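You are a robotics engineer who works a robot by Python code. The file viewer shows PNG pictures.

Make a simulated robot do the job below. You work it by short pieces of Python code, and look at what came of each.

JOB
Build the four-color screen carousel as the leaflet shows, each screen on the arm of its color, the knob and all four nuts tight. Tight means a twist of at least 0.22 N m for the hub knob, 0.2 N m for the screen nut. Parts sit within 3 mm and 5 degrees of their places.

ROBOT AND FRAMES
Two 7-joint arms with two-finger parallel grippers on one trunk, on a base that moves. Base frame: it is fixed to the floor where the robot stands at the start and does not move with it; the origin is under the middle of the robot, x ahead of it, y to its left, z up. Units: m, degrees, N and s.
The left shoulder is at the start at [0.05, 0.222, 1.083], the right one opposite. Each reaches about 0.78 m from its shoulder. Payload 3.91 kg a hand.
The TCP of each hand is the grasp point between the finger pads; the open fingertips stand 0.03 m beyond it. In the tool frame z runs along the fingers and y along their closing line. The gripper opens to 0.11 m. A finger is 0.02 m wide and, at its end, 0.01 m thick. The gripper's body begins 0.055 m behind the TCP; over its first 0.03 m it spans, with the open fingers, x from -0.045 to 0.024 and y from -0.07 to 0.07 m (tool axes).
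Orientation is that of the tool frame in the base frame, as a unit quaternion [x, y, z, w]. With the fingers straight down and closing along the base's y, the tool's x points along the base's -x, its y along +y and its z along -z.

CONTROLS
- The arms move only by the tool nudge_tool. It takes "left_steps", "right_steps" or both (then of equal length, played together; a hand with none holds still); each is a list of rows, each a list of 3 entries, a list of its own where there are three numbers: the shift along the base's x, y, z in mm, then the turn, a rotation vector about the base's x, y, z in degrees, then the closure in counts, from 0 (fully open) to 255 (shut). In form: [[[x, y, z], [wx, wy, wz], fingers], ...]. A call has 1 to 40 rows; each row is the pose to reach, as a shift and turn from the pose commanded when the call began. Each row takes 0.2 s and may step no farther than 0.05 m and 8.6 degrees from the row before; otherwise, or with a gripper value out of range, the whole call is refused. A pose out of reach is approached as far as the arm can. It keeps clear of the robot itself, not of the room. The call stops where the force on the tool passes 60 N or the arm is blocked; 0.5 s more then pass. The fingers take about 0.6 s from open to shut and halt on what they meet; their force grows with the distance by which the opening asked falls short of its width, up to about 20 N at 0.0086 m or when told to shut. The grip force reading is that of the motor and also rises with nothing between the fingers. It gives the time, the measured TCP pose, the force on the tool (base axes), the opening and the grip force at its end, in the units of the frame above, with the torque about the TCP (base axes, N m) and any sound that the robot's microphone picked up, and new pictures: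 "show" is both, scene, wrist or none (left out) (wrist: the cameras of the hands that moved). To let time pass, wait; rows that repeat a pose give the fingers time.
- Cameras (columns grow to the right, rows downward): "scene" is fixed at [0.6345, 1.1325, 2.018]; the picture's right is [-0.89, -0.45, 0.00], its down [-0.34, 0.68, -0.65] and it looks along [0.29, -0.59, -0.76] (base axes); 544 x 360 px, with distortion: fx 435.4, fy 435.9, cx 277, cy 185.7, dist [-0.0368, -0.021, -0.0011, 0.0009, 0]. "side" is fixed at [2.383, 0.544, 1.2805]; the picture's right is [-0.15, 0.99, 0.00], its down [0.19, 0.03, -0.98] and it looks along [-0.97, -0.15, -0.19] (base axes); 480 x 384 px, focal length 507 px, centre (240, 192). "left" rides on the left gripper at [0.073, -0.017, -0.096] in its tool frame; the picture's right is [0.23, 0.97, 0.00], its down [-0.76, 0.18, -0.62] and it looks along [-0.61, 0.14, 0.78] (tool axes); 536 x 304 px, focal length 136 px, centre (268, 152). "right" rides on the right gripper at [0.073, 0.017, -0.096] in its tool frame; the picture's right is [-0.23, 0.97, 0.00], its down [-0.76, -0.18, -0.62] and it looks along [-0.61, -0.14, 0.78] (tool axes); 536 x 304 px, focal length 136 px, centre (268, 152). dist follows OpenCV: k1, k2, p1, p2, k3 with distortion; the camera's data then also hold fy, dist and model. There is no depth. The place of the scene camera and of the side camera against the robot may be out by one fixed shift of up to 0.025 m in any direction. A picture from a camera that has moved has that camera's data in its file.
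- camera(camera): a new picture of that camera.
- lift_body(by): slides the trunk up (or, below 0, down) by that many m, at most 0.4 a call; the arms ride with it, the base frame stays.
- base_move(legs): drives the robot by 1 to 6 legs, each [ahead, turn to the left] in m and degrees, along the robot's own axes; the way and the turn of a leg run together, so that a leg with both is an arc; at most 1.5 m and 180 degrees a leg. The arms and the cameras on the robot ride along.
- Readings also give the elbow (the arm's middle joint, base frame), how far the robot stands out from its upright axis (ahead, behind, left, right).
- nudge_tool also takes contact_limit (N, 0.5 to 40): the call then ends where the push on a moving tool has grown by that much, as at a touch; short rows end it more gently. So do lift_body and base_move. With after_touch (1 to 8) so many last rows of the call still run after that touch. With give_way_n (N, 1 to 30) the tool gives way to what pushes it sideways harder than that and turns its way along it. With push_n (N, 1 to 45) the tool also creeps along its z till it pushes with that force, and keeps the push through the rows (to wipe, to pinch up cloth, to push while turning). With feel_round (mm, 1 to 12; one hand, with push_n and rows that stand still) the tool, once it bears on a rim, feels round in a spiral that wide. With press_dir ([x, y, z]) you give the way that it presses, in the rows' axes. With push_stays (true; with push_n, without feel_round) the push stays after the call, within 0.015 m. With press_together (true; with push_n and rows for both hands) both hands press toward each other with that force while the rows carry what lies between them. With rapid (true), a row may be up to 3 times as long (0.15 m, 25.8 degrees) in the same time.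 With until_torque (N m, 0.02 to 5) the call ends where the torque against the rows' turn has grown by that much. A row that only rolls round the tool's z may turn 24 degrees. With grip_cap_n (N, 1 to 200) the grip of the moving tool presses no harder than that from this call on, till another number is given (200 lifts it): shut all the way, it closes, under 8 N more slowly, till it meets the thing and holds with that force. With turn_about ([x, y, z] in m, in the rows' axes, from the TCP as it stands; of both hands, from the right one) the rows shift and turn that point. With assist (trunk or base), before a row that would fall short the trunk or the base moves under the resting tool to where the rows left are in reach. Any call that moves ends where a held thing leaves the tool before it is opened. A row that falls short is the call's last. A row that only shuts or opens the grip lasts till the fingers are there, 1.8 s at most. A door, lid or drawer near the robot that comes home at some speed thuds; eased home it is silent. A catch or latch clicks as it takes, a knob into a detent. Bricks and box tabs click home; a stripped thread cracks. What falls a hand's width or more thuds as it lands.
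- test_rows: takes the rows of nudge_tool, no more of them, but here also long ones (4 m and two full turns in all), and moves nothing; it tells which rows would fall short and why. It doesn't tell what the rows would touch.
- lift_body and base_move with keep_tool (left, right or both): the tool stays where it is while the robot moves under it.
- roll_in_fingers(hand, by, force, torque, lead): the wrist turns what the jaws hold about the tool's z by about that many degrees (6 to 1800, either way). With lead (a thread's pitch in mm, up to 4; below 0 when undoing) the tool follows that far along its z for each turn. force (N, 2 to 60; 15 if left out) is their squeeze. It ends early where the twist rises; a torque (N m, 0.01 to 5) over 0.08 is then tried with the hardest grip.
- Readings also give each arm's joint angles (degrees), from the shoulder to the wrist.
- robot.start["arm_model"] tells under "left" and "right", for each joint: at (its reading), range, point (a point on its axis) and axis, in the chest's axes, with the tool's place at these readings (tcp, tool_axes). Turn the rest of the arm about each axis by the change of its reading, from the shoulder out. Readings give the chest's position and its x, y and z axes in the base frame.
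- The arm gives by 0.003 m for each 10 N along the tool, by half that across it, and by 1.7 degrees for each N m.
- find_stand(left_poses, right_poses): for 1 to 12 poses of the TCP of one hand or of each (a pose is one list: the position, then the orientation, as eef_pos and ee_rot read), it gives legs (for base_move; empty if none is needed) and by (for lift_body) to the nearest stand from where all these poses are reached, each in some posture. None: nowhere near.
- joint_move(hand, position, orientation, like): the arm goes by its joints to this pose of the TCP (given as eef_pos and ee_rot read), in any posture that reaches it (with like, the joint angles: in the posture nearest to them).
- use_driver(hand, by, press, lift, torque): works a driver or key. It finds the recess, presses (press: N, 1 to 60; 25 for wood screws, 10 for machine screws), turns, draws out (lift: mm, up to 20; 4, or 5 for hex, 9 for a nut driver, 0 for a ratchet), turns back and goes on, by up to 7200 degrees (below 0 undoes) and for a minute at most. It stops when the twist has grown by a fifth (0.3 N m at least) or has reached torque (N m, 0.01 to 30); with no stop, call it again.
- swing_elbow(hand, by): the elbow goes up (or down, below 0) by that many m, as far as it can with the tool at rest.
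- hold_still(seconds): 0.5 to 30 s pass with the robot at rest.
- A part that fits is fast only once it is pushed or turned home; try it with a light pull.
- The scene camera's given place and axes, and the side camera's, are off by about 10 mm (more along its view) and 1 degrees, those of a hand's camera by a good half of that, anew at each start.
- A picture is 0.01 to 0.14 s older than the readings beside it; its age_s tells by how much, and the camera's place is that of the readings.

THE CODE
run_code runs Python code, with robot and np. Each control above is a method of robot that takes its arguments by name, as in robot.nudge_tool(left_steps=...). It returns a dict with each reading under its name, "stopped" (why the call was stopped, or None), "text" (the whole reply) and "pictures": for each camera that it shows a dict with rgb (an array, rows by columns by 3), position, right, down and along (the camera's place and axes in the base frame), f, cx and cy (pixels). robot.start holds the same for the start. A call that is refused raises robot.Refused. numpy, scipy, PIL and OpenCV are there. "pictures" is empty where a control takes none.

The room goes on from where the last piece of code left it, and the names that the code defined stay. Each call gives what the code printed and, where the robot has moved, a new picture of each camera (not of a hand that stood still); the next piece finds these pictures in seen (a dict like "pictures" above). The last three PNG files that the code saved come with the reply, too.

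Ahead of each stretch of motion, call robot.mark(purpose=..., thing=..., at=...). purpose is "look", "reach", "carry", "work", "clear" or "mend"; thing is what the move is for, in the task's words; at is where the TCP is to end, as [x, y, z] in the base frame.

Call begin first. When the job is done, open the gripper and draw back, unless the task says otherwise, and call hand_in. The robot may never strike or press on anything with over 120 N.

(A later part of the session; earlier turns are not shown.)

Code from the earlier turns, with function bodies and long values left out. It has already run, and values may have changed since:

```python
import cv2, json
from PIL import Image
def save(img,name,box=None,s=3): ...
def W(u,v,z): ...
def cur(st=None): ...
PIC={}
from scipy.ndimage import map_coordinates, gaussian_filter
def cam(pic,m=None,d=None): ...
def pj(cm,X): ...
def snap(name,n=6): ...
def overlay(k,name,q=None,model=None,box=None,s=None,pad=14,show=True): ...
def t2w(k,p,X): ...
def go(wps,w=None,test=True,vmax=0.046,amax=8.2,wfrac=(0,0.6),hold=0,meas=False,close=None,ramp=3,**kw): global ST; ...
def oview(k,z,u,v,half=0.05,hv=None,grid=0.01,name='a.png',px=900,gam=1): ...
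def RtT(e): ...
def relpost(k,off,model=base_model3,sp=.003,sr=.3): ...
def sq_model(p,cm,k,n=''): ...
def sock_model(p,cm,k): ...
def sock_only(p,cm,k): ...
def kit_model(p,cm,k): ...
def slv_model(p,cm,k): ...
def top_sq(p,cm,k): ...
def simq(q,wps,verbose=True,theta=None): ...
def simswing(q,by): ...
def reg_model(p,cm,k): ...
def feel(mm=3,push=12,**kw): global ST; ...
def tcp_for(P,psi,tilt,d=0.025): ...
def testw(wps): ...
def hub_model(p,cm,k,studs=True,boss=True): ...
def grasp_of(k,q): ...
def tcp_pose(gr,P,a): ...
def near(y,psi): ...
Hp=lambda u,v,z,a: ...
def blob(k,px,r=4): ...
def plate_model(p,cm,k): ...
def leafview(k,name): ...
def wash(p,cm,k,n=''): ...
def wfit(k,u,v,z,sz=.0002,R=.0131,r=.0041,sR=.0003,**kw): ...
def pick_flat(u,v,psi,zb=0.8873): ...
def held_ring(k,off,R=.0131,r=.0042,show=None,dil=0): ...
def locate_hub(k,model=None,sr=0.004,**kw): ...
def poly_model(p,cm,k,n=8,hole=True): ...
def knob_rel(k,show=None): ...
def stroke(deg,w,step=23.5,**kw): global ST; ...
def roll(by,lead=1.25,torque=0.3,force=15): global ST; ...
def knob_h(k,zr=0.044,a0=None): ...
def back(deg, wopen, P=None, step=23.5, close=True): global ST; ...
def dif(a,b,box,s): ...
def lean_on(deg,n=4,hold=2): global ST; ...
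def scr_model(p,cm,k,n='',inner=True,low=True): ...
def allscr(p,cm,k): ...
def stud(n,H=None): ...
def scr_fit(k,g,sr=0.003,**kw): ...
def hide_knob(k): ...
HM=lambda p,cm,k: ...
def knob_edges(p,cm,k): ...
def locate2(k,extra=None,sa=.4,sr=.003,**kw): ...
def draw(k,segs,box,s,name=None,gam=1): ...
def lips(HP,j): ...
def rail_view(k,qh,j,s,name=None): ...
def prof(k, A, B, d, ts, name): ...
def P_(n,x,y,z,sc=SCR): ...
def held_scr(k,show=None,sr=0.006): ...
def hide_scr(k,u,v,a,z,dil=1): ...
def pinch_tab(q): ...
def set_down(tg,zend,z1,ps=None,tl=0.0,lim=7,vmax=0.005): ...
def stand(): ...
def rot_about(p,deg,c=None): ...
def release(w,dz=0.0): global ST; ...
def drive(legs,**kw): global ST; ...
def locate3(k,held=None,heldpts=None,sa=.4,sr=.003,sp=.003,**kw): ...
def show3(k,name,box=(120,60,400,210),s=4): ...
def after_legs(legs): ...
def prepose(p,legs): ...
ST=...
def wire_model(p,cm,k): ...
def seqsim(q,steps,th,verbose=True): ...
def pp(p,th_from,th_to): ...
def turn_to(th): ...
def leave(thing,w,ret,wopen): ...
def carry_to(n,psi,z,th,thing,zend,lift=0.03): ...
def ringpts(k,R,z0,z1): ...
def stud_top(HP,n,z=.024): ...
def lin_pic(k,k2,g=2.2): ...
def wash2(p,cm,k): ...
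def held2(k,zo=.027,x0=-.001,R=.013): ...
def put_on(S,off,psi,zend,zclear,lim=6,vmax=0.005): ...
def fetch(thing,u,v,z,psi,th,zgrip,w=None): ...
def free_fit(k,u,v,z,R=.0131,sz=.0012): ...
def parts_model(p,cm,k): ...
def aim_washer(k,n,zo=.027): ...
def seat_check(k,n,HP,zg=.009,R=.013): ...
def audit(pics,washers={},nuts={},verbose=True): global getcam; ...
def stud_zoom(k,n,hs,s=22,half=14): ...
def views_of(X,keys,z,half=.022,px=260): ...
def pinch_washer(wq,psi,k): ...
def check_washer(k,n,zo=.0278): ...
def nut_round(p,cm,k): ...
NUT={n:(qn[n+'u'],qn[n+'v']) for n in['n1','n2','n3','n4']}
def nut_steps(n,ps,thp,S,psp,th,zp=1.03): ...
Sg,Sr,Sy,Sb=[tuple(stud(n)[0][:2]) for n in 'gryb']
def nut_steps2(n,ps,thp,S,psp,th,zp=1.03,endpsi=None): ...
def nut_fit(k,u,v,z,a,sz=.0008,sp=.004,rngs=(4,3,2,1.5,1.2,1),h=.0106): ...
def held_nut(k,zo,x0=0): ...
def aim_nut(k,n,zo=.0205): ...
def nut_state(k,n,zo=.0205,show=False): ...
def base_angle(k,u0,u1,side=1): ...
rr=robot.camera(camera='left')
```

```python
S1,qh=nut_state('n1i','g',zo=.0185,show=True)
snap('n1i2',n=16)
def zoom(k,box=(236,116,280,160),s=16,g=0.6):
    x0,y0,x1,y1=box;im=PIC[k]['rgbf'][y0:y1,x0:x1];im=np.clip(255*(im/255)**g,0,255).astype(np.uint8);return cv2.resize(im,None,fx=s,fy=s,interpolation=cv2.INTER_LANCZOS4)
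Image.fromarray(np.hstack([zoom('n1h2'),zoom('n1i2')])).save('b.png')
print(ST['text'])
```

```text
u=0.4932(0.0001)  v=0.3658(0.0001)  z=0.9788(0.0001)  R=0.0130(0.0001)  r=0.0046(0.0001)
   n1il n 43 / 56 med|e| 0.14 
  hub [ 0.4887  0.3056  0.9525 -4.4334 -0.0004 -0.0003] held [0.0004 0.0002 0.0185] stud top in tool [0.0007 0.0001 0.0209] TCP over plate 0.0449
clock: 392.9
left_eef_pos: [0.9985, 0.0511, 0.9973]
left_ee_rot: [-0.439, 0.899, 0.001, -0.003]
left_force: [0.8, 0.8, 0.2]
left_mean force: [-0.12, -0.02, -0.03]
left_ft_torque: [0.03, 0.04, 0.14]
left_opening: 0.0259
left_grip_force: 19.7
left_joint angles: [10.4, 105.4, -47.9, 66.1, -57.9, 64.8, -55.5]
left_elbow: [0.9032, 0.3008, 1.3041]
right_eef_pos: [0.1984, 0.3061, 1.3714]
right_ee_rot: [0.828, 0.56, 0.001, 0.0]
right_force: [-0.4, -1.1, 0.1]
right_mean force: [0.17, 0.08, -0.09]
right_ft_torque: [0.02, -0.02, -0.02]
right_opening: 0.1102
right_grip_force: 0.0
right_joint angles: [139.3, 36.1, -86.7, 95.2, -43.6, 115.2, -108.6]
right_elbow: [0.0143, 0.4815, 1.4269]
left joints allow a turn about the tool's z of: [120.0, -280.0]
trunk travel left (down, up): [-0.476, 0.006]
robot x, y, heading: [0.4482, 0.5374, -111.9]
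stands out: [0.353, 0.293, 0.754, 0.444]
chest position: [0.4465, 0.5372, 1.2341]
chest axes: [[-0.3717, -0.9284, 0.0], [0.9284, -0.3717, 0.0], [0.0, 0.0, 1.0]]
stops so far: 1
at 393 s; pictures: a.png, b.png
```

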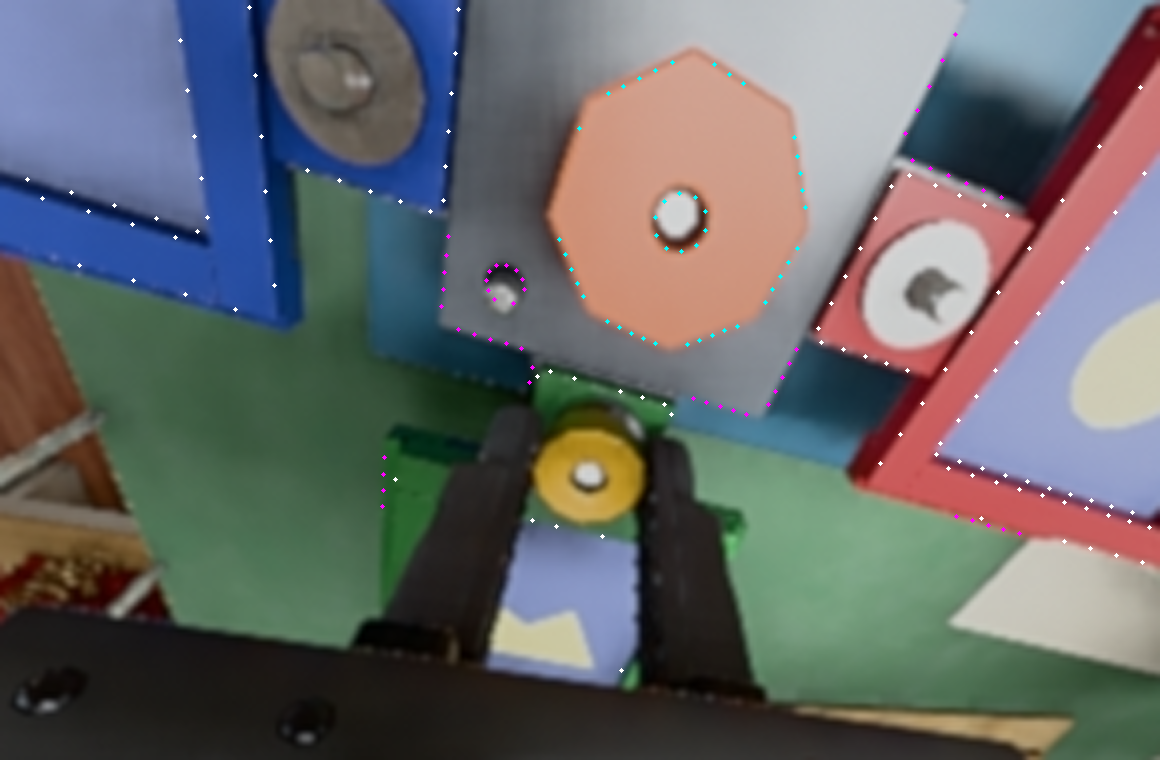

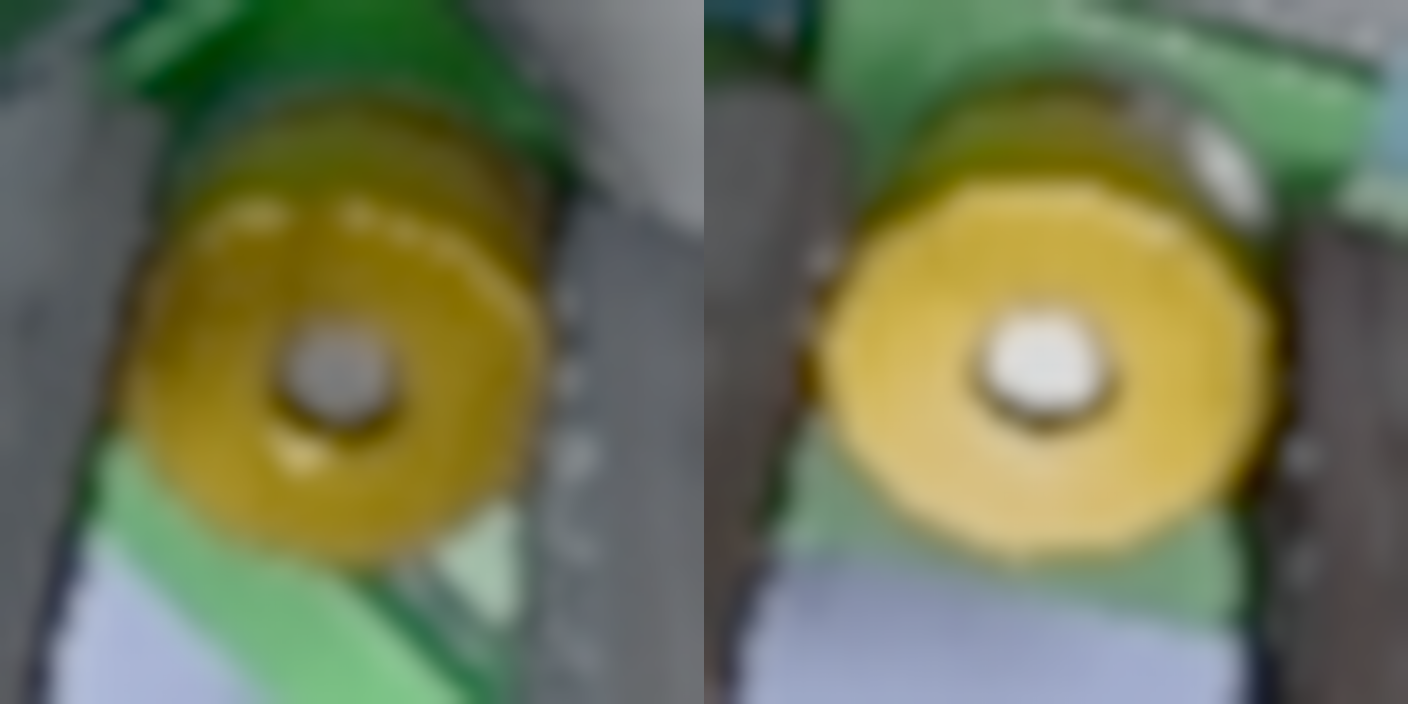

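```python
def outline(k,u,v,z,thr=2,show=None):
    lin_pic(k,k+'l');cm=cam(PIC[k]);A=np.arange(0,360,3.);rs=np.arange(.0105,.016,.0001)
    X=np.array([[u+r*np.cos(np.radians(a)),v+r*np.sin(np.radians(a)),z] for a in A for r in rs]);m=pj(cm,X)
    im=PIC[k+'l']['rgbf'];P=np.stack([map_coordinates(im[...,c],[m[:,1],m[:,0]],order=3) for c in range(3)],-1).reshape(len(A),len(rs),3)
    g=np.linalg.norm(np.gradient(gaussian_filter(P,(0,2,0)),axis=1),axis=2);g2=np.maximum(g-.6*g.max(1,keepdims=True),0);R=(g2*rs).sum(1)/g2.sum(1);wt=g.max(1)
    Rl=gaussian_filter(R,5,mode='wrap');d=R-Rl
    out={}
    for n in (6,8,10,12,16):
        c=(d*np.exp(-1j*n*np.radians(A))).mean()*2;out[n]=(round(abs(c)*1000,3),round((-np.degrees(np.angle(c))/n)%(360/n),1))
    print(k,'amp mm, corner angle:',out,'mean R',R.mean().round(4))
    return A,R
o={}
for k,(u,v,z) in dict(n1i2=(.4932,.3658,.9788),n1h2=(.4929,.3658,.9789),n1g2=(.4942,.3651,.9788),n1e=(.4943,.3660,.9801),n1g=(.1408,1.0595,.9017)).items():
    o[k]=outline(k,u,v,z)
Image.fromarray(np.hstack([oview('n1i2',.9788,.4932,.3658,half=.018,grid=0,name=None,px=640,gam=.7)[:640,:640],oview('n1h2',.9789,.4929,.3658,half=.018,grid=0,name=None,px=640,gam=.5)[:640,:640]])).save('a.png')
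```

```text
n1i2 amp mm, corner angle: {6: (np.float64(0.009), np.float64(13.7)), 8: (np.float64(0.039), np.float64(32.6)), 10: (np.float64(0.05), np.float64(7.2)), 12: (np.float64(0.136), np.float64(0.4)), 16: (np.float64(0.019), np.float64(9.3))} mean R 0.0129
n1h2 amp mm, corner angle: {6: (np.float64(0.261), np.float64(14.7)), 8: (np.float64(0.196), np.float64(25.0)), 10: (np.float64(0.243), np.float64(30.0)), 12: (np.float64(0.151), np.float64(11.4)), 16: (np.float64(0.194), np.float64(7.2))} mean R 0.0136
n1g2 amp mm, corner angle: {6: (np.float64(0.033), np.float64(15.0)), 8: (np.float64(0.101), np.float64(30.2)), 10: (np.float64(0.067), np.float64(34.4)), 12: (np.float64(0.134), np.float64(18.7)), 16: (np.float64(0.109), np.float64(2.5))} mean R 0.0134
n1e amp mm, corner angle: {6: (np.float64(0.043), np.float64(18.6)), 8: (np.float64(0.101), np.float64(31.6)), 10: (np.float64(0.065), np.float64(6.8)), 12: (np.float64(0.105), np.float64(17.7)), 16: (np.float64(0.085), np.float64(2.4))} mean R 0.0134
n1g amp mm, corner angle: {6: (np.float64(0.154), np.float64(45.2)), 8: (np.float64(0.101), np.float64(32.9)), 10: (np.float64(0.149), np.float64(14.2)), 12: (np.float64(0.087), np.float64(20.7)), 16: (np.float64(0.121), np.float64(3.4))} mean R 0.0129
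at 393 s; pictures: a.png
```

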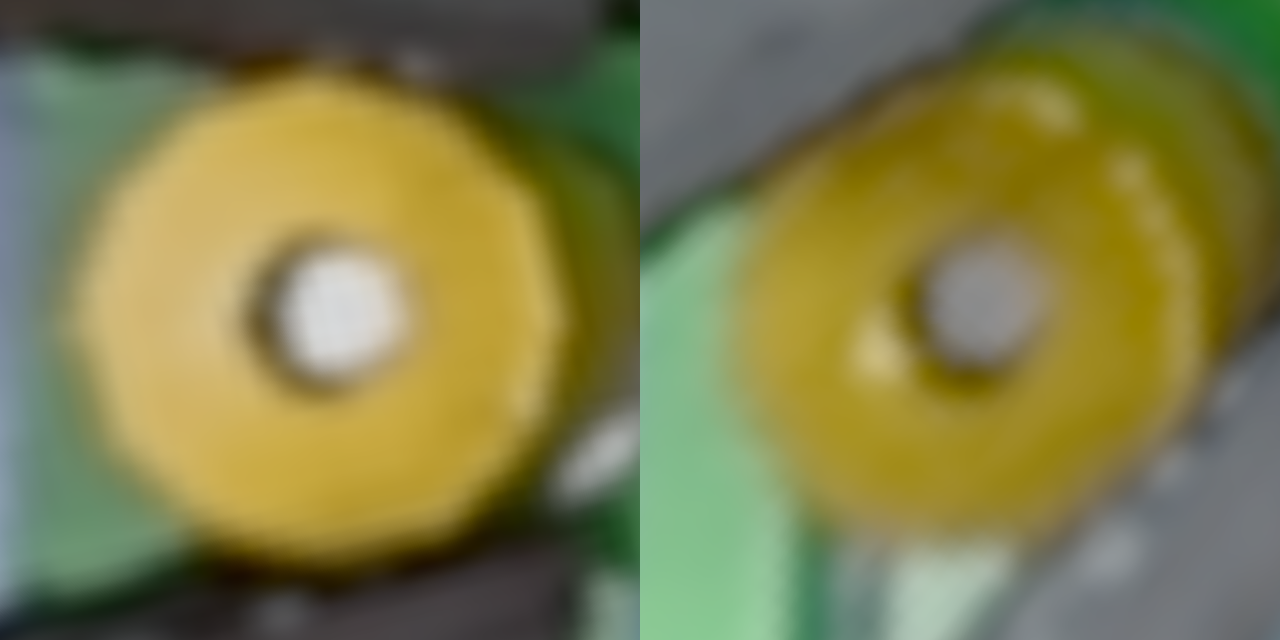

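```python
back(15,0.031,step=15)
snap('n1j',n=12);outline('n1j',*t2w('n1j',{},[0.0003,0,.0185]));
stroke(30,0.0,step=6,until_torque=0.27)
snap('n1k',n=12);outline('n1k',*t2w('n1k',{},[0.0003,0,.0185]));
Image.fromarray(np.hstack([zoom('n1j'),zoom('n1k')])).save('b.png')
```

```text
t 394.8 pose [0.4936 0.366  0.9978] [104.5   -0.32   0.35] F [0.1 0.4 0.3] M [0.01 0.02 0.02] open 0.0251 grip 20.1
   q [8.5, 105.8, -47.0, 66.1, -56.8, 64.2, -40.9] elbow [0.266 0.504 1.303] chest z 1.2341
   > left_mean force: [-0.01, -0.04, 0.12]
n1j amp mm, corner angle: {6: (np.float64(0.063), np.float64(37.7)), 8: (np.float64(0.038), np.float64(27.5)), 10: (np.float64(0.037), np.float64(3.8)), 12: (np.float64(0.073), np.float64(1.7)), 16: (np.float64(0.042), np.float64(17.7))} mean R 0.013
t 396.9 pose [0.4933 0.3663 0.9979] [73.97 -0.29  0.22] F [-0.1  0.2 -0.6] M [-0.008 -0.006  0.04 ] open 0.025 grip 19.9
   q [12.1, 105.0, -48.5, 66.2, -59.2, 65.3, -70.4] elbow [0.267 0.508 1.298] chest z 1.2341
   turned 30.5 dz mm 0.1
n1k amp mm, corner angle: {6: (np.float64(0.025), np.float64(22.2)), 8: (np.float64(0.024), np.float64(39.8)), 10: (np.float64(0.034), np.float64(24.9)), 12: (np.float64(0.099), np.float64(29.2)), 16: (np.float64(0.009), np.float64(6.1))} mean R 0.013
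at 397 s; pictures: scene, left, side, b.png
```

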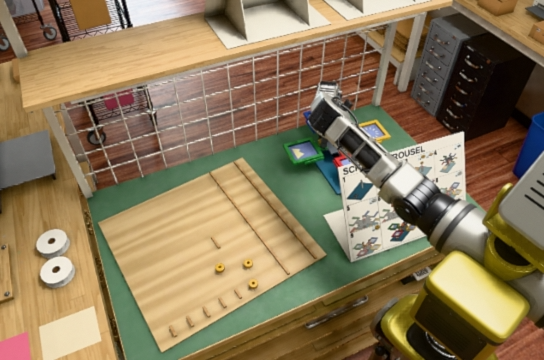

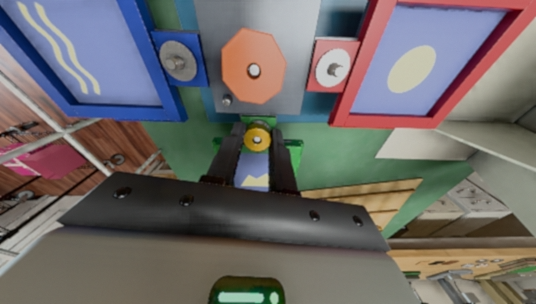

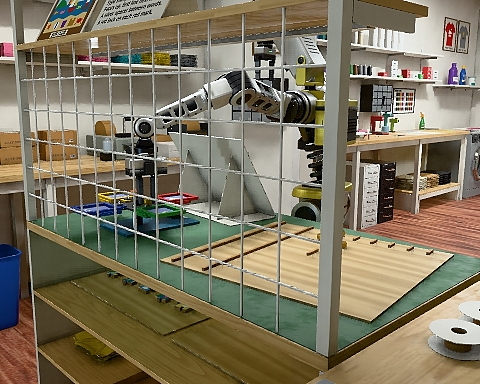

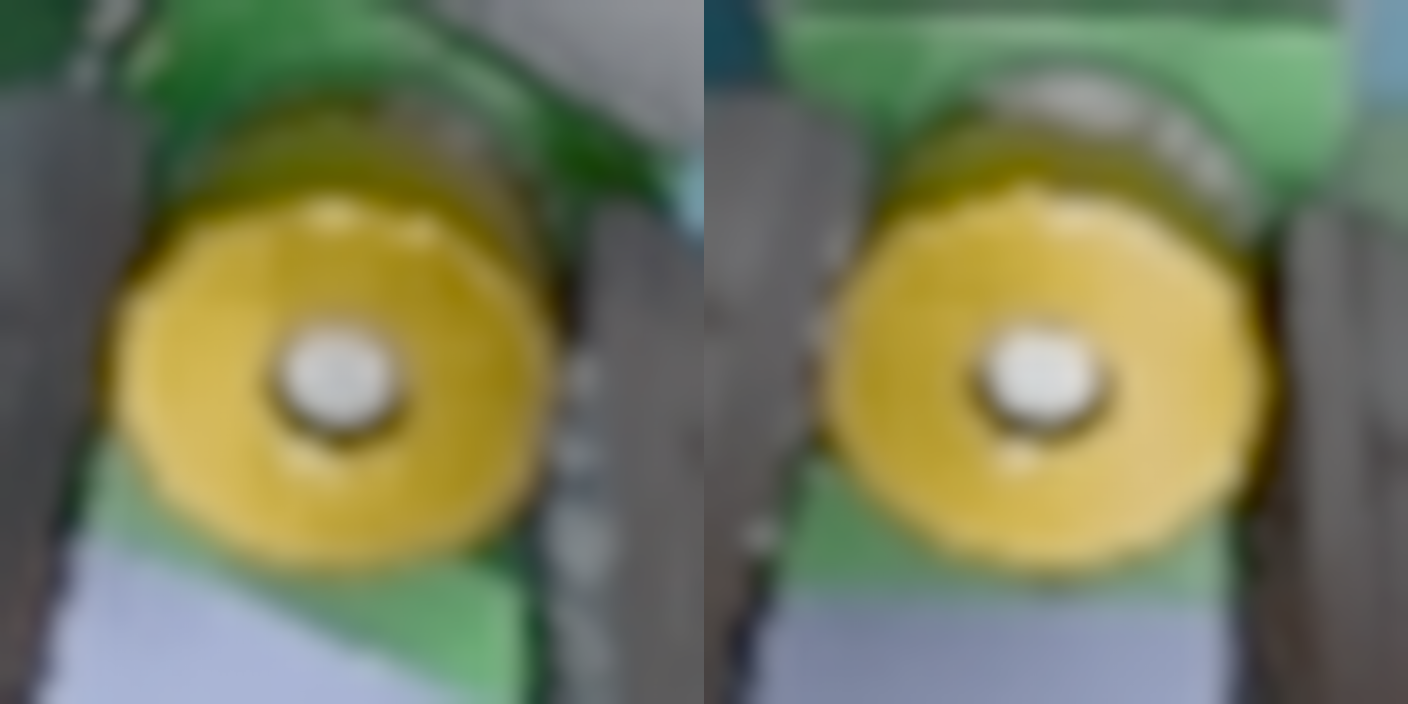

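```python
lean_on(4,n=2,hold=1)
tz=[ST['left_ft_torque'][2]]
for i in range(3):
    r_=robot.hold_still(seconds=0.5);tz.append(r_['left_ft_torque'][2]);print(r_['left_ft_torque'],r_['left_opening'],r_['right_ft_torque'],[l for l in r_['text'].split('\n') if 'mean' in l])
print(tz,np.mean(tz))
```

```text
t 397.5 pose [0.4933 0.3663 0.9979] [70.27 -0.22  0.06] F [ 0.5 -0.3  0. ] M [-0.028  0.004  0.01 ] open 0.0245 grip 20.0
   q [12.5, 104.9, -48.6, 66.2, -59.5, 65.5, -74.0] elbow [0.267 0.513 1.297] chest z 1.2341
   turned 3.7
[0.0, -0.02, -0.05] 0.0245 [-0.01, -0.03, 0.06] ['left_mean force: [-0.12, -0.19, -0.2]', 'right_mean force: [-0.08, 0.05, 0.24]']
[0.03, 0.01, -0.02] 0.0245 [-0.02, 0.03, 0.04] ['left_mean force: [0.09, 0.51, 0.24]', 'right_mean force: [-0.1, 0.22, 0.43]']
[-0.06, 0.03, -0.07] 0.0245 [-0.02, -0.01, -0.02] ['left_mean force: [-0.53, 0.57, -0.05]', 'right_mean force: [-0.14, 0.08, 0.07]']
[0.01, -0.05, -0.02, -0.07] -0.0325
at 399 s; pictures: scene, left, side
```

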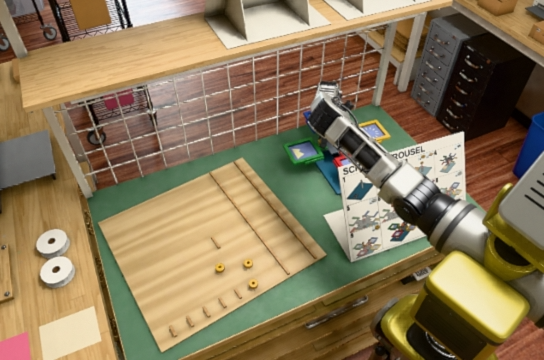

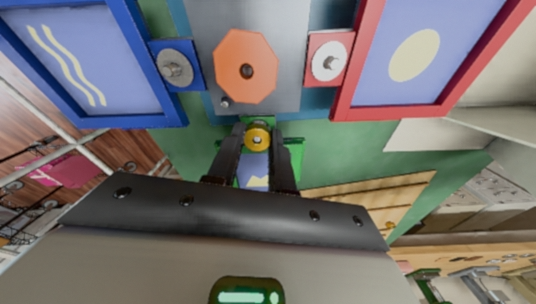

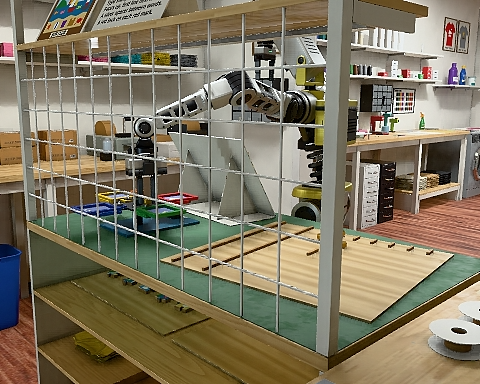

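```python
def read_tz(n=3):
    global ST
    tz=[ST['left_ft_torque'][2]]
    for i in range(n):
        r_=robot.hold_still(seconds=0.5);tz.append(r_['left_ft_torque'][2])
    print('tz',tz,'mean',np.round(np.mean(tz),3),'open',r_['left_opening'] if n else '');return np.mean(tz)
lean_on(6,n=2,hold=1)
read_tz(3)
snap('n1l',n=12);outline('n1l',*t2w('n1l',{},[0.0003,0,.0185]));
```

```text
t 399.7 pose [0.4933 0.3662 0.9979] [65.04 -0.22  0.05] F [-0.5  0.3 -0.4] M [-0.01  0.03  0.37] open 0.0245 grip 20.1
   q [13.1, 104.8, -48.9, 66.2, -59.8, 65.6, -79.2] elbow [0.267 0.509 1.296] chest z 1.2341
   turned 5.2
tz [0.37, 0.26, 0.23, 0.17] mean 0.258 open 0.0243
n1l amp mm, corner angle: {6: (np.float64(0.075), np.float64(9.5)), 8: (np.float64(0.003), np.float64(29.1)), 10: (np.float64(0.06), np.float64(18.2)), 12: (np.float64(0.085), np.float64(2.5)), 16: (np.float64(0.014), np.float64(0.5))} mean R 0.0129
at 401 s; pictures: scene, left, side
```

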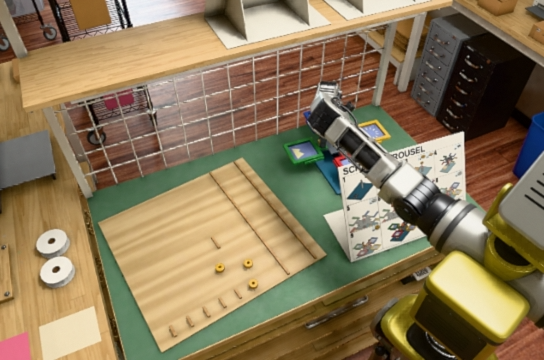

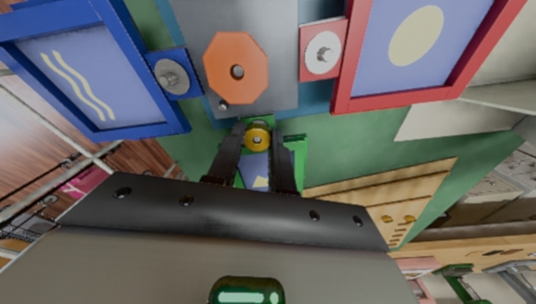

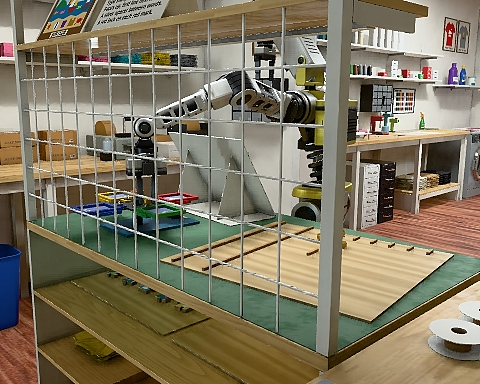

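```python
q0=np.array(ST['left_joint angles'],float)
seqsim(q0,[(0.493,0.366,1.04,85),('turn',-40),(*NUT['n2'],0.945,193),(*NUT['n2'],0.923,193),pp((*Sr,1.03,240),-40,-76),('turn',-76),(*Sr,1.0,240),(*Sr,1.0,130),(*Sr,1.0,15),(*Sr,1.0,170),(*Sr,1.0,330)],-74.4)
r=leave('screen nut',0.034,(0.490,0.372,1.04,85),0.042)
snap('g_done');save(PIC['g_done']['rgb'],'a.png',box=(150,20,380,200),s=4)
```

```text
(0.493, 0.366, 1.04, 85.0, 0.0) [ 12. 110. -47.  67. -57.  69. -60.] err 0.000 0.0 elbow [0.26  0.509 1.323] clear 0.148
-- turn to -40
(0.224, 0.857, 0.945, 193.0, 0.0) [ 17. 123. -91.  95. -31.  32. -11.] err 0.000 0.0 elbow [0.077 0.781 1.372] clear 0.299
(0.224, 0.857, 0.923, 193.0, 0.0) [ 17. 119. -93.  93. -31.  29. -11.] err 0.000 0.0 elbow [0.085 0.785 1.356] clear 0.305
(0.363, 0.725, 1.03, 276.0, 0.0) [-26. 136. -50.  86.  -5.  45.  78.] err 0.000 0.0 elbow [0.158 0.655 1.411] clear 0.268
-- turn to -76
(0.429, 0.31, 1.0, 240.0, 0.0) [-30. 133. -47.  85.  -6.  41.  78.] err 0.000 0.0 elbow [0.234 0.371 1.394] clear 0.184
(0.429, 0.31, 1.0, 130.0, 0.0) [ -9. 120. -44.  85. -42.  49.  -8.] err 0.000 0.0 elbow [0.252 0.451 1.369] clear 0.180
(0.429, 0.31, 1.0, 15.0, 0.0) [  12.  112.  -49.   85.  -62.   59. -113.] err 0.000 0.0 elbow [0.259 0.496 1.331] clear 0.166
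(0.429, 0.31, 1.0, 170.0, 0.0) [-16. 124. -44.  85. -32.  45.  26.] err 0.000 0.0 elbow [0.247 0.427 1.381] clear 0.167
(0.429, 0.31, 1.0, 330.0, 0.0) [-45. 142. -53.  85.  26.  44. 146.] err 0.000 0.0 elbow [0.217 0.305 1.386] clear 0.178
t 401.8 pose [0.4937 0.3662 0.998 ] [64.21 -0.34  0.55] F [ 0.   0.1 -0.3] M [-0.012  0.016 -0.02 ] open 0.0345 grip 0.1
   q [12.9, 104.3, -48.2, 65.5, -60.2, 66.6, -80.1] elbow [0.267 0.51  1.294] chest z 1.2341
   > left_mean force: [0.07, 0.47, 0.01]
t 403.1 pose [0.4881 0.3709 1.0394] [85.15  0.06 -0.15] F [-0.2 -0.   0.5] M [-0.024  0.032 -0.03 ] open 0.0418 grip 0.0
   q [12.6, 111.3, -49.0, 69.1, -55.5, 67.4, -60.1] elbow [0.258 0.513 1.33 ] chest z 1.2341
   err mm [-1.9 -1.1 -0.6] rows 5
at 403 s; pictures: scene, left, side, a.png
```

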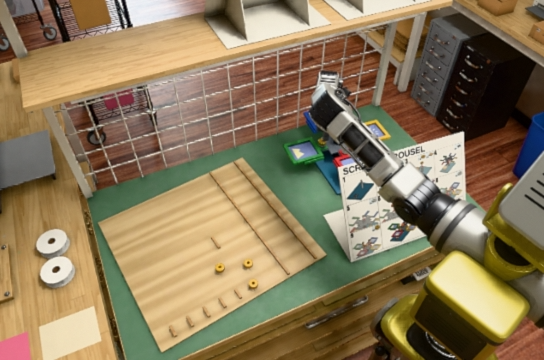

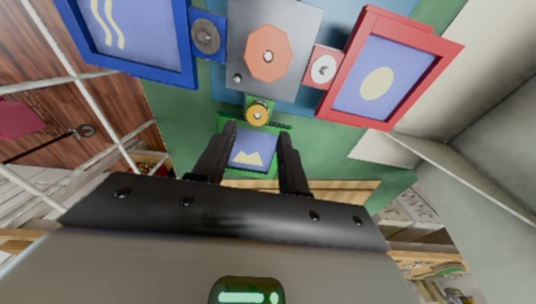

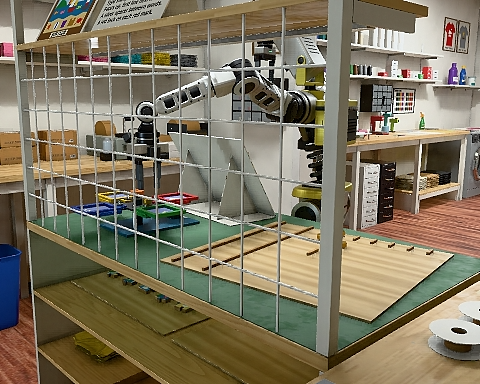

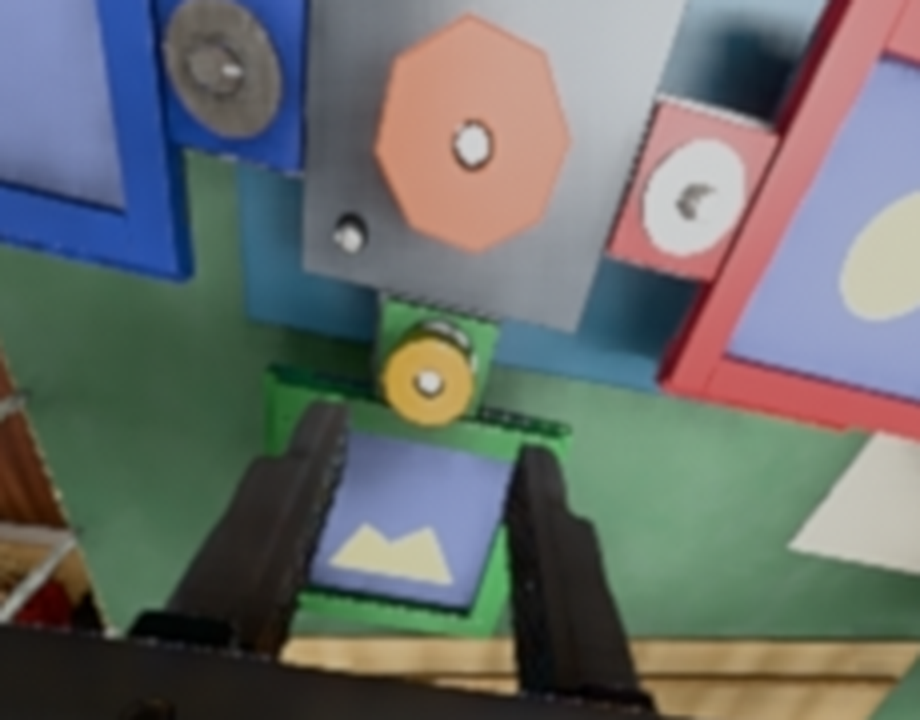

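```python
r=fetch('screen nut',*NUT['n2'],0.945,193,-40,0.9225,w=0.040)
snap('n2h');w=nut_fit('n2h',*NUT['n2'],0.9018,0)
im1=overlay('n2h',None,box=(236,100,282,146),s=14);Image.fromarray(im1).save('a.png')
oview('n2h',0.891,w['u'],w['v'],half=.07,name='b.png',px=700);
```

```text
t 405.5 pose [0.391  0.785  1.0392] [118.74   0.01  -0.16] F [ 0.  -0.5  0.2] M [ 0.012 -0.016 -0.02 ] open 0.0418 grip 0.0
   q [12.6, 111.3, -48.9, 69.2, -55.6, 67.4, -60.1] elbow [0.119 0.775 1.33 ] chest z 1.2341
   stand (array([-0.2379,  0.4179]), -40.400000000000006)
(0.282, 0.832, 1.002, 167.009, 0.0) [ 17. 125. -78.  90. -39.  45. -25.] err 0.000 0.0 elbow [0.074 0.774 1.384] clear 0.299
(0.224, 0.857, 0.945, 193.0, 0.0) [ 18. 123. -92.  95. -31.  32. -11.] err 0.000 0.0 elbow [0.077 0.781 1.371] clear 0.304
t 408.3 pose [0.2241 0.8583 0.944 ] [192.9    0.09   0.14] F [-0.7 -0.2  0.5] M [-0.018 -0.026 -0.02 ] open 0.0404 grip 0.0
   q [17.6, 122.7, -92.4, 94.6, -30.8, 31.6, -11.0] elbow [0.078 0.779 1.373] chest z 1.2341
   err mm [ 0.2  1.3 -1. ] rows 11
u=0.2236(0.0004)  v=0.8573(0.0002)  z=0.9022(0.0007)  R=0.0134(0.0001)  r=0.0040(0.0001)
   n2h n 56 / 56 med|e| 0.24 
   in tool [-0.0007  0.0008  0.0418]
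at 408 s; pictures: scene, right, left, side, a.png, b.png
```

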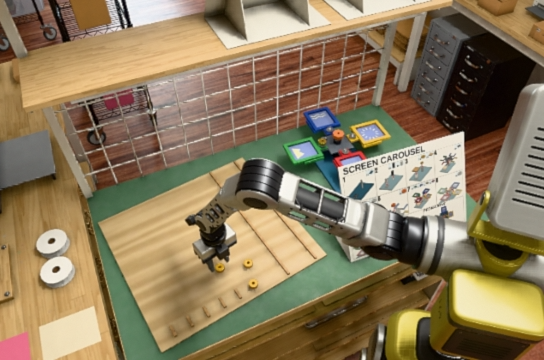

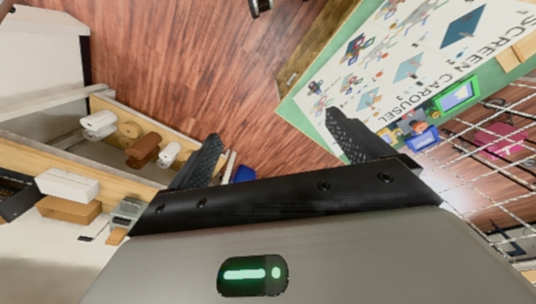

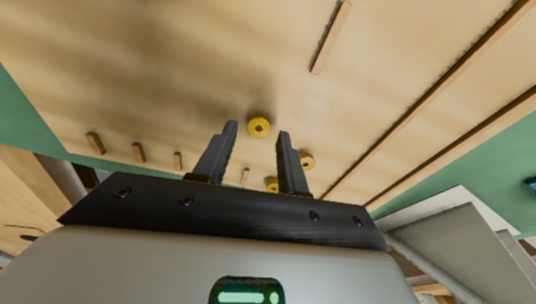

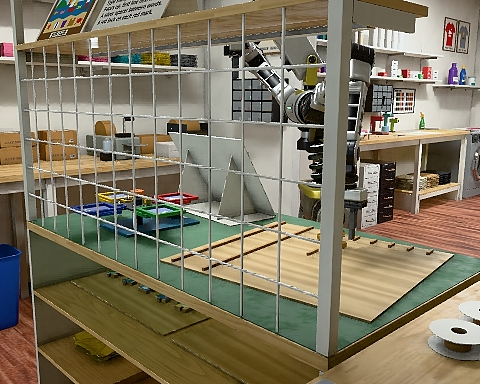

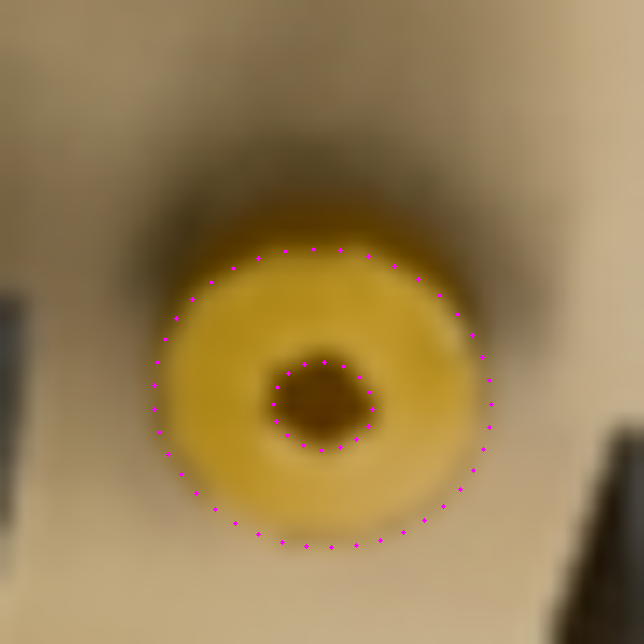

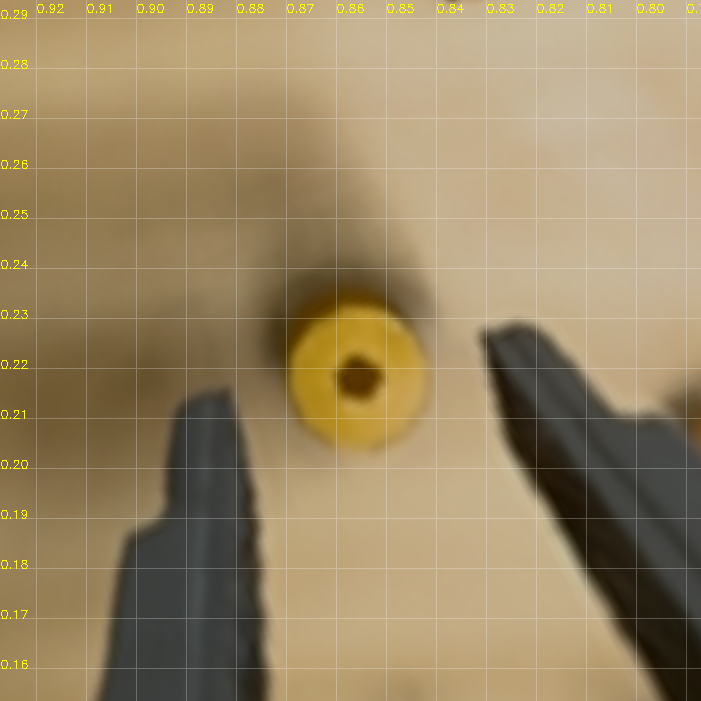

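```python
r=go([(w['u'],w['v'],0.933,193),(w['u'],w['v'],0.9225,193)],w=0.035,meas=True,vmax=0.02,close=0.0)
zo=cur()[2]-0.9019;print('zo',zo)
assert 0.023<ST['left_opening']<0.028
ok=carry_to('r',240,1.03,-76,'screen nut',0.9985)
if ok: off,S,qh,HP=aim_nut('n2a','r',zo=zo)
```

```text
t 409.7 pose [0.2236 0.8567 0.9239] [193.01  -0.29  -0.3 ] F [-0.3  0.4 -0.5] M [-0.04  0.02  0.04] open 0.0263 grip 19.6
   q [17.1, 119.6, -93.4, 93.9, -31.1, 28.4, -10.4] elbow [0.087 0.784 1.358] chest z 1.2341
   > left_mean force: [0.13, 0.34, 0.01]
   err mm [-0.  -0.5  1.4] rows 5
zo 0.02200000000000002
(0.429, 0.31, 1.03, 240.0, 0.0) [-28. 137. -50.  86.  -2.  44.  76.] err 0.000 0.0 elbow [0.221 0.367 1.412] clear 0.199
(0.429, 0.31, 0.998, 240.0, 0.0) [-32. 134. -47.  85.  -2.  41.  76.] err 0.000 0.0 elbow [0.233 0.365 1.393] clear 0.183
t 412.7 pose [0.3685 0.719  1.0302] [275.65  -0.     0.  ] F [ 0.7  0.1 -0.8] M [-0.034  0.012  0.01 ] open 0.0263 grip 19.8
   q [-28.6, 137.5, -50.1, 85.7, -1.1, 44.6, 75.1] elbow [0.167 0.643 1.41 ] chest z 1.2341
   err mm [1.6 0.7 0.2] rows 13
t 415.1 pose [0.4304 0.3084 1.0299] [239.87  -0.     0.  ] F [-0.1  0.3 -0.4] M [0. 0. 0.] open 0.0263 grip 20.2
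   q [-28.5, 137.5, -50.1, 85.8, -1.2, 44.5, 75.0] elbow [0.216 0.365 1.412] chest z 1.2341
   stand (array([-0.241 ,  0.4212]), -76.1)
u=0.4307(0.0001)  v=0.3091(0.0001)  z=1.0079(0.0001)  R=0.0135(0.0001)  r=0.0043(0.0001)
   n2al n 38 / 56 med|e| 0.12 
hub [ 0.4896  0.306   0.9518 -4.5279 -0.0029  0.0025] held [ 0.0007 -0.0001  0.022 ] stud in tool [ 0.0018 -0.0017  0.054 ]
at 415 s; pictures: scene, right, left, side, a.png, b.png
```

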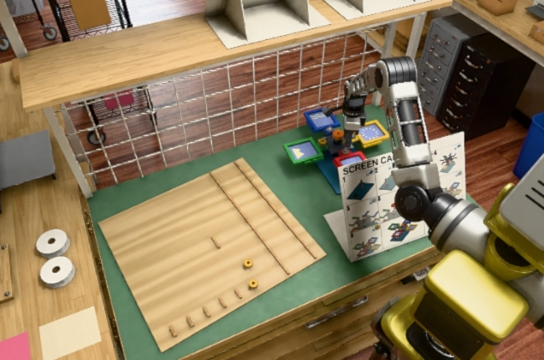

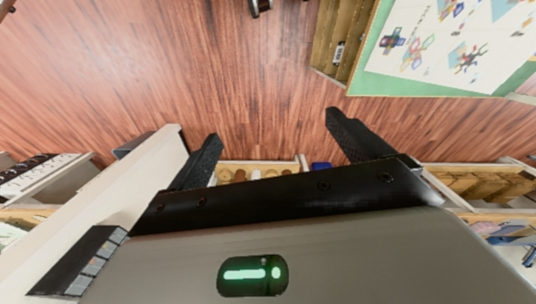

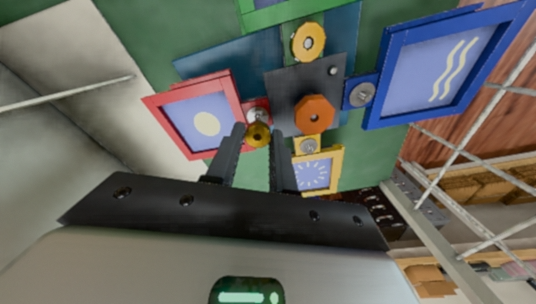

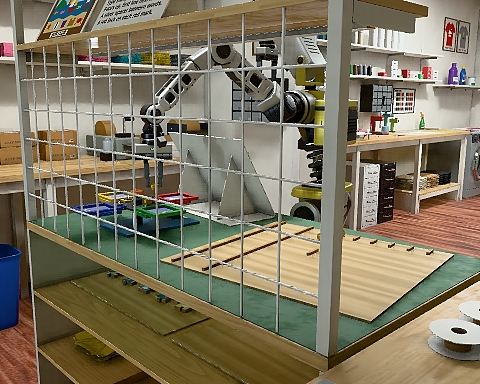

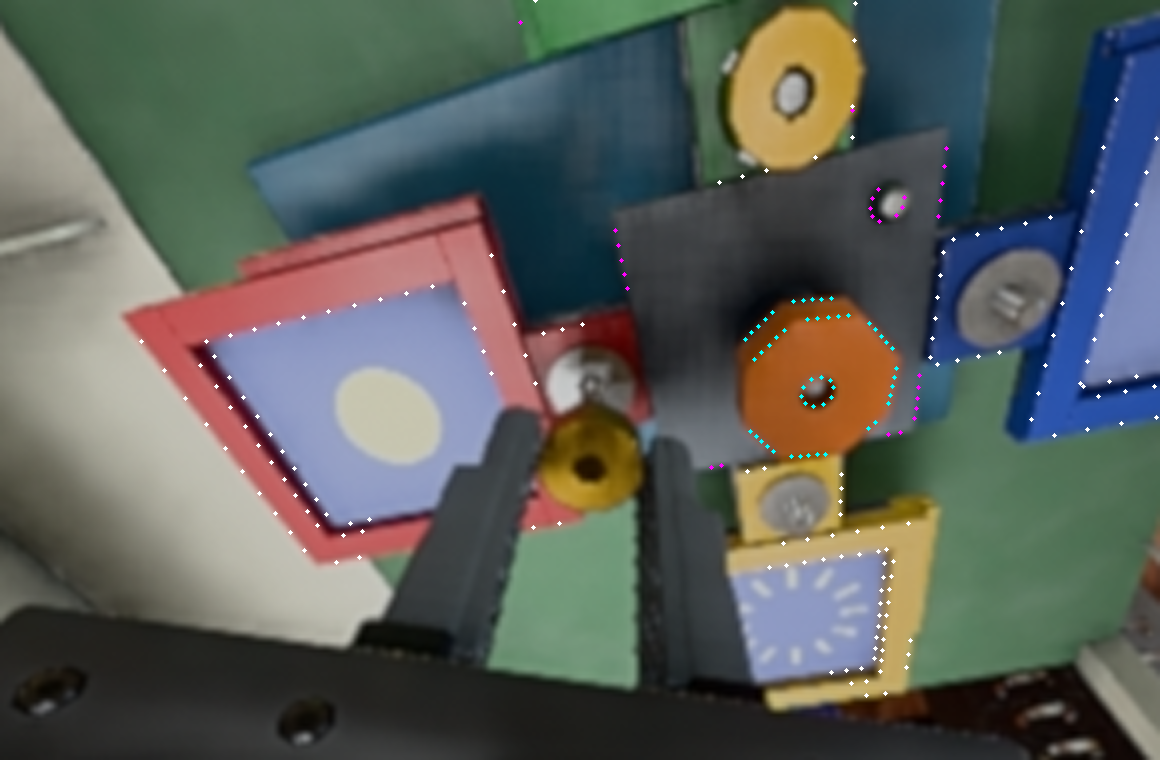

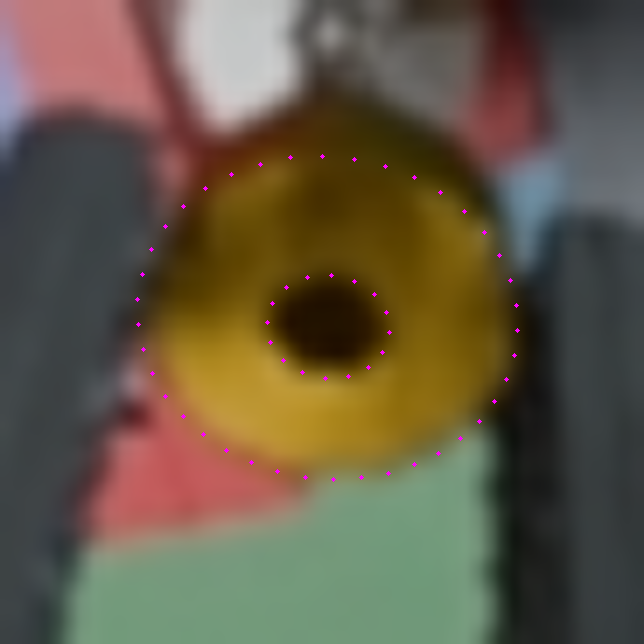

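```python
r=put_on(S,off,240,1.0018,1.016,lim=7)
S1,qh=nut_state('n2b','r',zo=zo,show=True)
```

```text
aim 0.4295 0.3101 1.0018
t 416.8 pose [0.4271 0.3101 1.0053] [239.87  -0.11   0.02] F [-0.5  1.9  5.6] M [0.059 0.071 0.02 ] open 0.0263 grip 20.1
   q [-31.4, 134.8, -48.1, 85.6, -1.6, 41.4, 75.2] elbow [0.231 0.366 1.395] chest z 1.2342
   err mm [-2.4 -0.1  3.5] rows 7
u=0.4276(0.0001)  v=0.3108(0.0001)  z=0.9833(0.0001)  R=0.0131(0.0001)  r=0.0043(0.0001)
   n2bl n 40 / 56 med|e| 0.19 
  hub [ 0.4877  0.3061  0.9527 -4.3993 -0.0022  0.0013] held [0.0008 0.     0.022 ] stud top in tool [0.0009 0.0004 0.0285] TCP over plate 0.0525
at 417 s; pictures: scene, left, side, a.png, b.png
```

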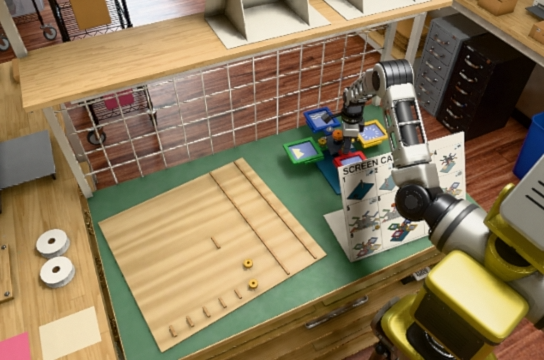

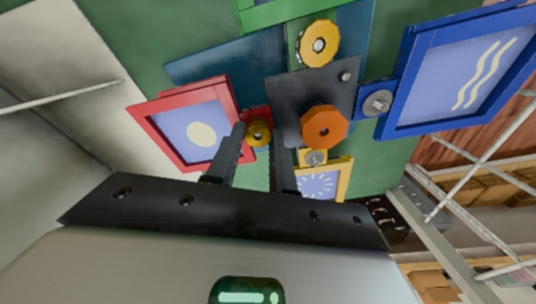

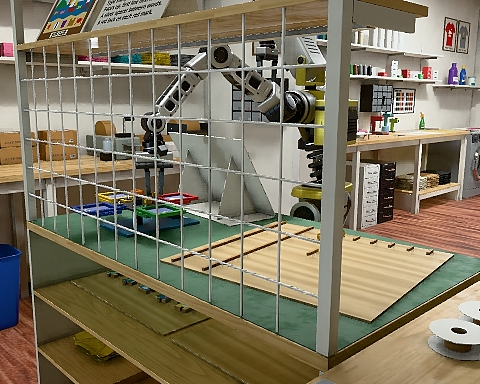

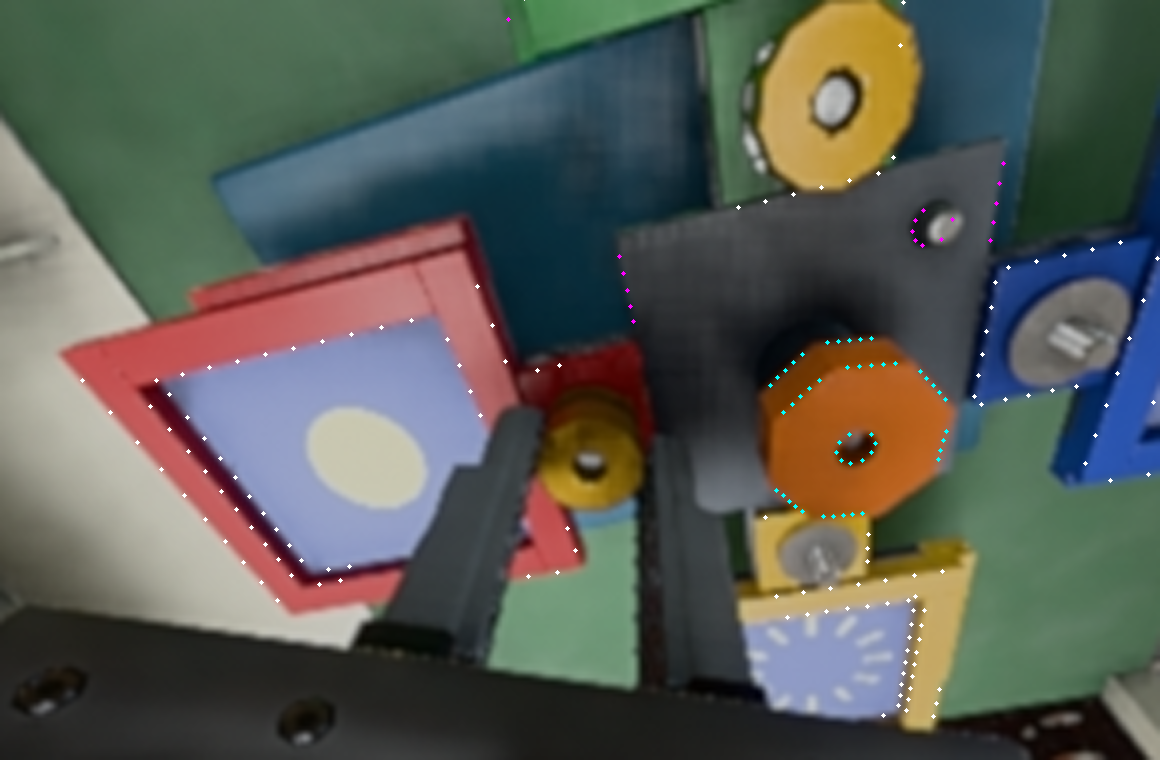

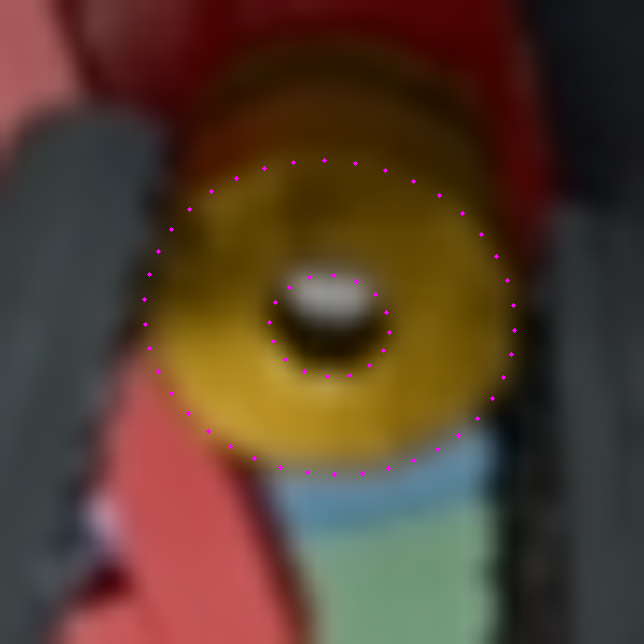

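```python
c=cur();robot.mark(purpose='work',thing='screen nut',at=list(W(c[0],c[1],0.9985)))
TOT=0
def st(deg,**kw):
    global TOT
    p=cur()[3];stroke(deg,0.0,push_n=3,until_torque=0.15,**kw);TOT+=p-cur()[3];print('   total',round(TOT,1));return not ST['stopped']
ok=st(250)
S1,qh=nut_state('n2c','r',zo=zo)
if ok:
    back(292.5,0.032,P=(0.4290,0.3105,1.0025))
    S1,qh=nut_state('n2d','r',zo=.0195,show=True)
```

```text
t 420.0 pose [0.4286 0.3099 1.0044] [-10.51   0.21   0.09] F [1.  2.3 2.8] M [-0.002  0.036  0.03 ] open 0.0263 grip 20.8
   q [16.1, 110.9, -50.2, 85.6, -64.5, 61.0, -137.4] elbow [0.259 0.501 1.325] chest z 1.2341
   turned 250.4 dz mm -0.9
   total 250.4
u=0.4279(0.0001)  v=0.3099(0.0001)  z=0.9824(0.0001)  R=0.0135(0.0001)  r=0.0042(0.0001)
   n2cl n 42 / 56 med|e| 0.15 
  hub [ 0.4881  0.3054  0.9532 -4.3038 -0.0002 -0.0042] held [ 0.0008 -0.0001  0.022 ] stud top in tool [ 0.0006 -0.0001  0.0274] TCP over plate 0.0514
t 424.5 pose [0.429  0.311  1.0013] [282.59  -0.22  -0.13] F [-1.4  1.  -0.6] M [0.013 0.048 0.   ] open 0.0243 grip 20.1
   q [-35.1, 136.6, -49.2, 85.5, 5.7, 41.4, 112.9] elbow [0.225 0.345 1.394] chest z 1.2339
   > left_mean force: [-0.36, 0.45, -0.07]
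u=0.4291(0.0001)  v=0.3099(0.0001)  z=0.9818(0.0001)  R=0.0133(0.0001)  r=0.0041(0.0001)
   n2dl n 37 / 56 med|e| 0.13 
  hub [ 0.4889  0.3063  0.9526 -3.6095 -0.0014  0.0011] held [-0.0012 -0.0001  0.0195] stud top in tool [-0.001  -0.0001  0.0247] TCP over plate 0.0487
at 425 s; pictures: scene, left, side, a.png, b.png
```

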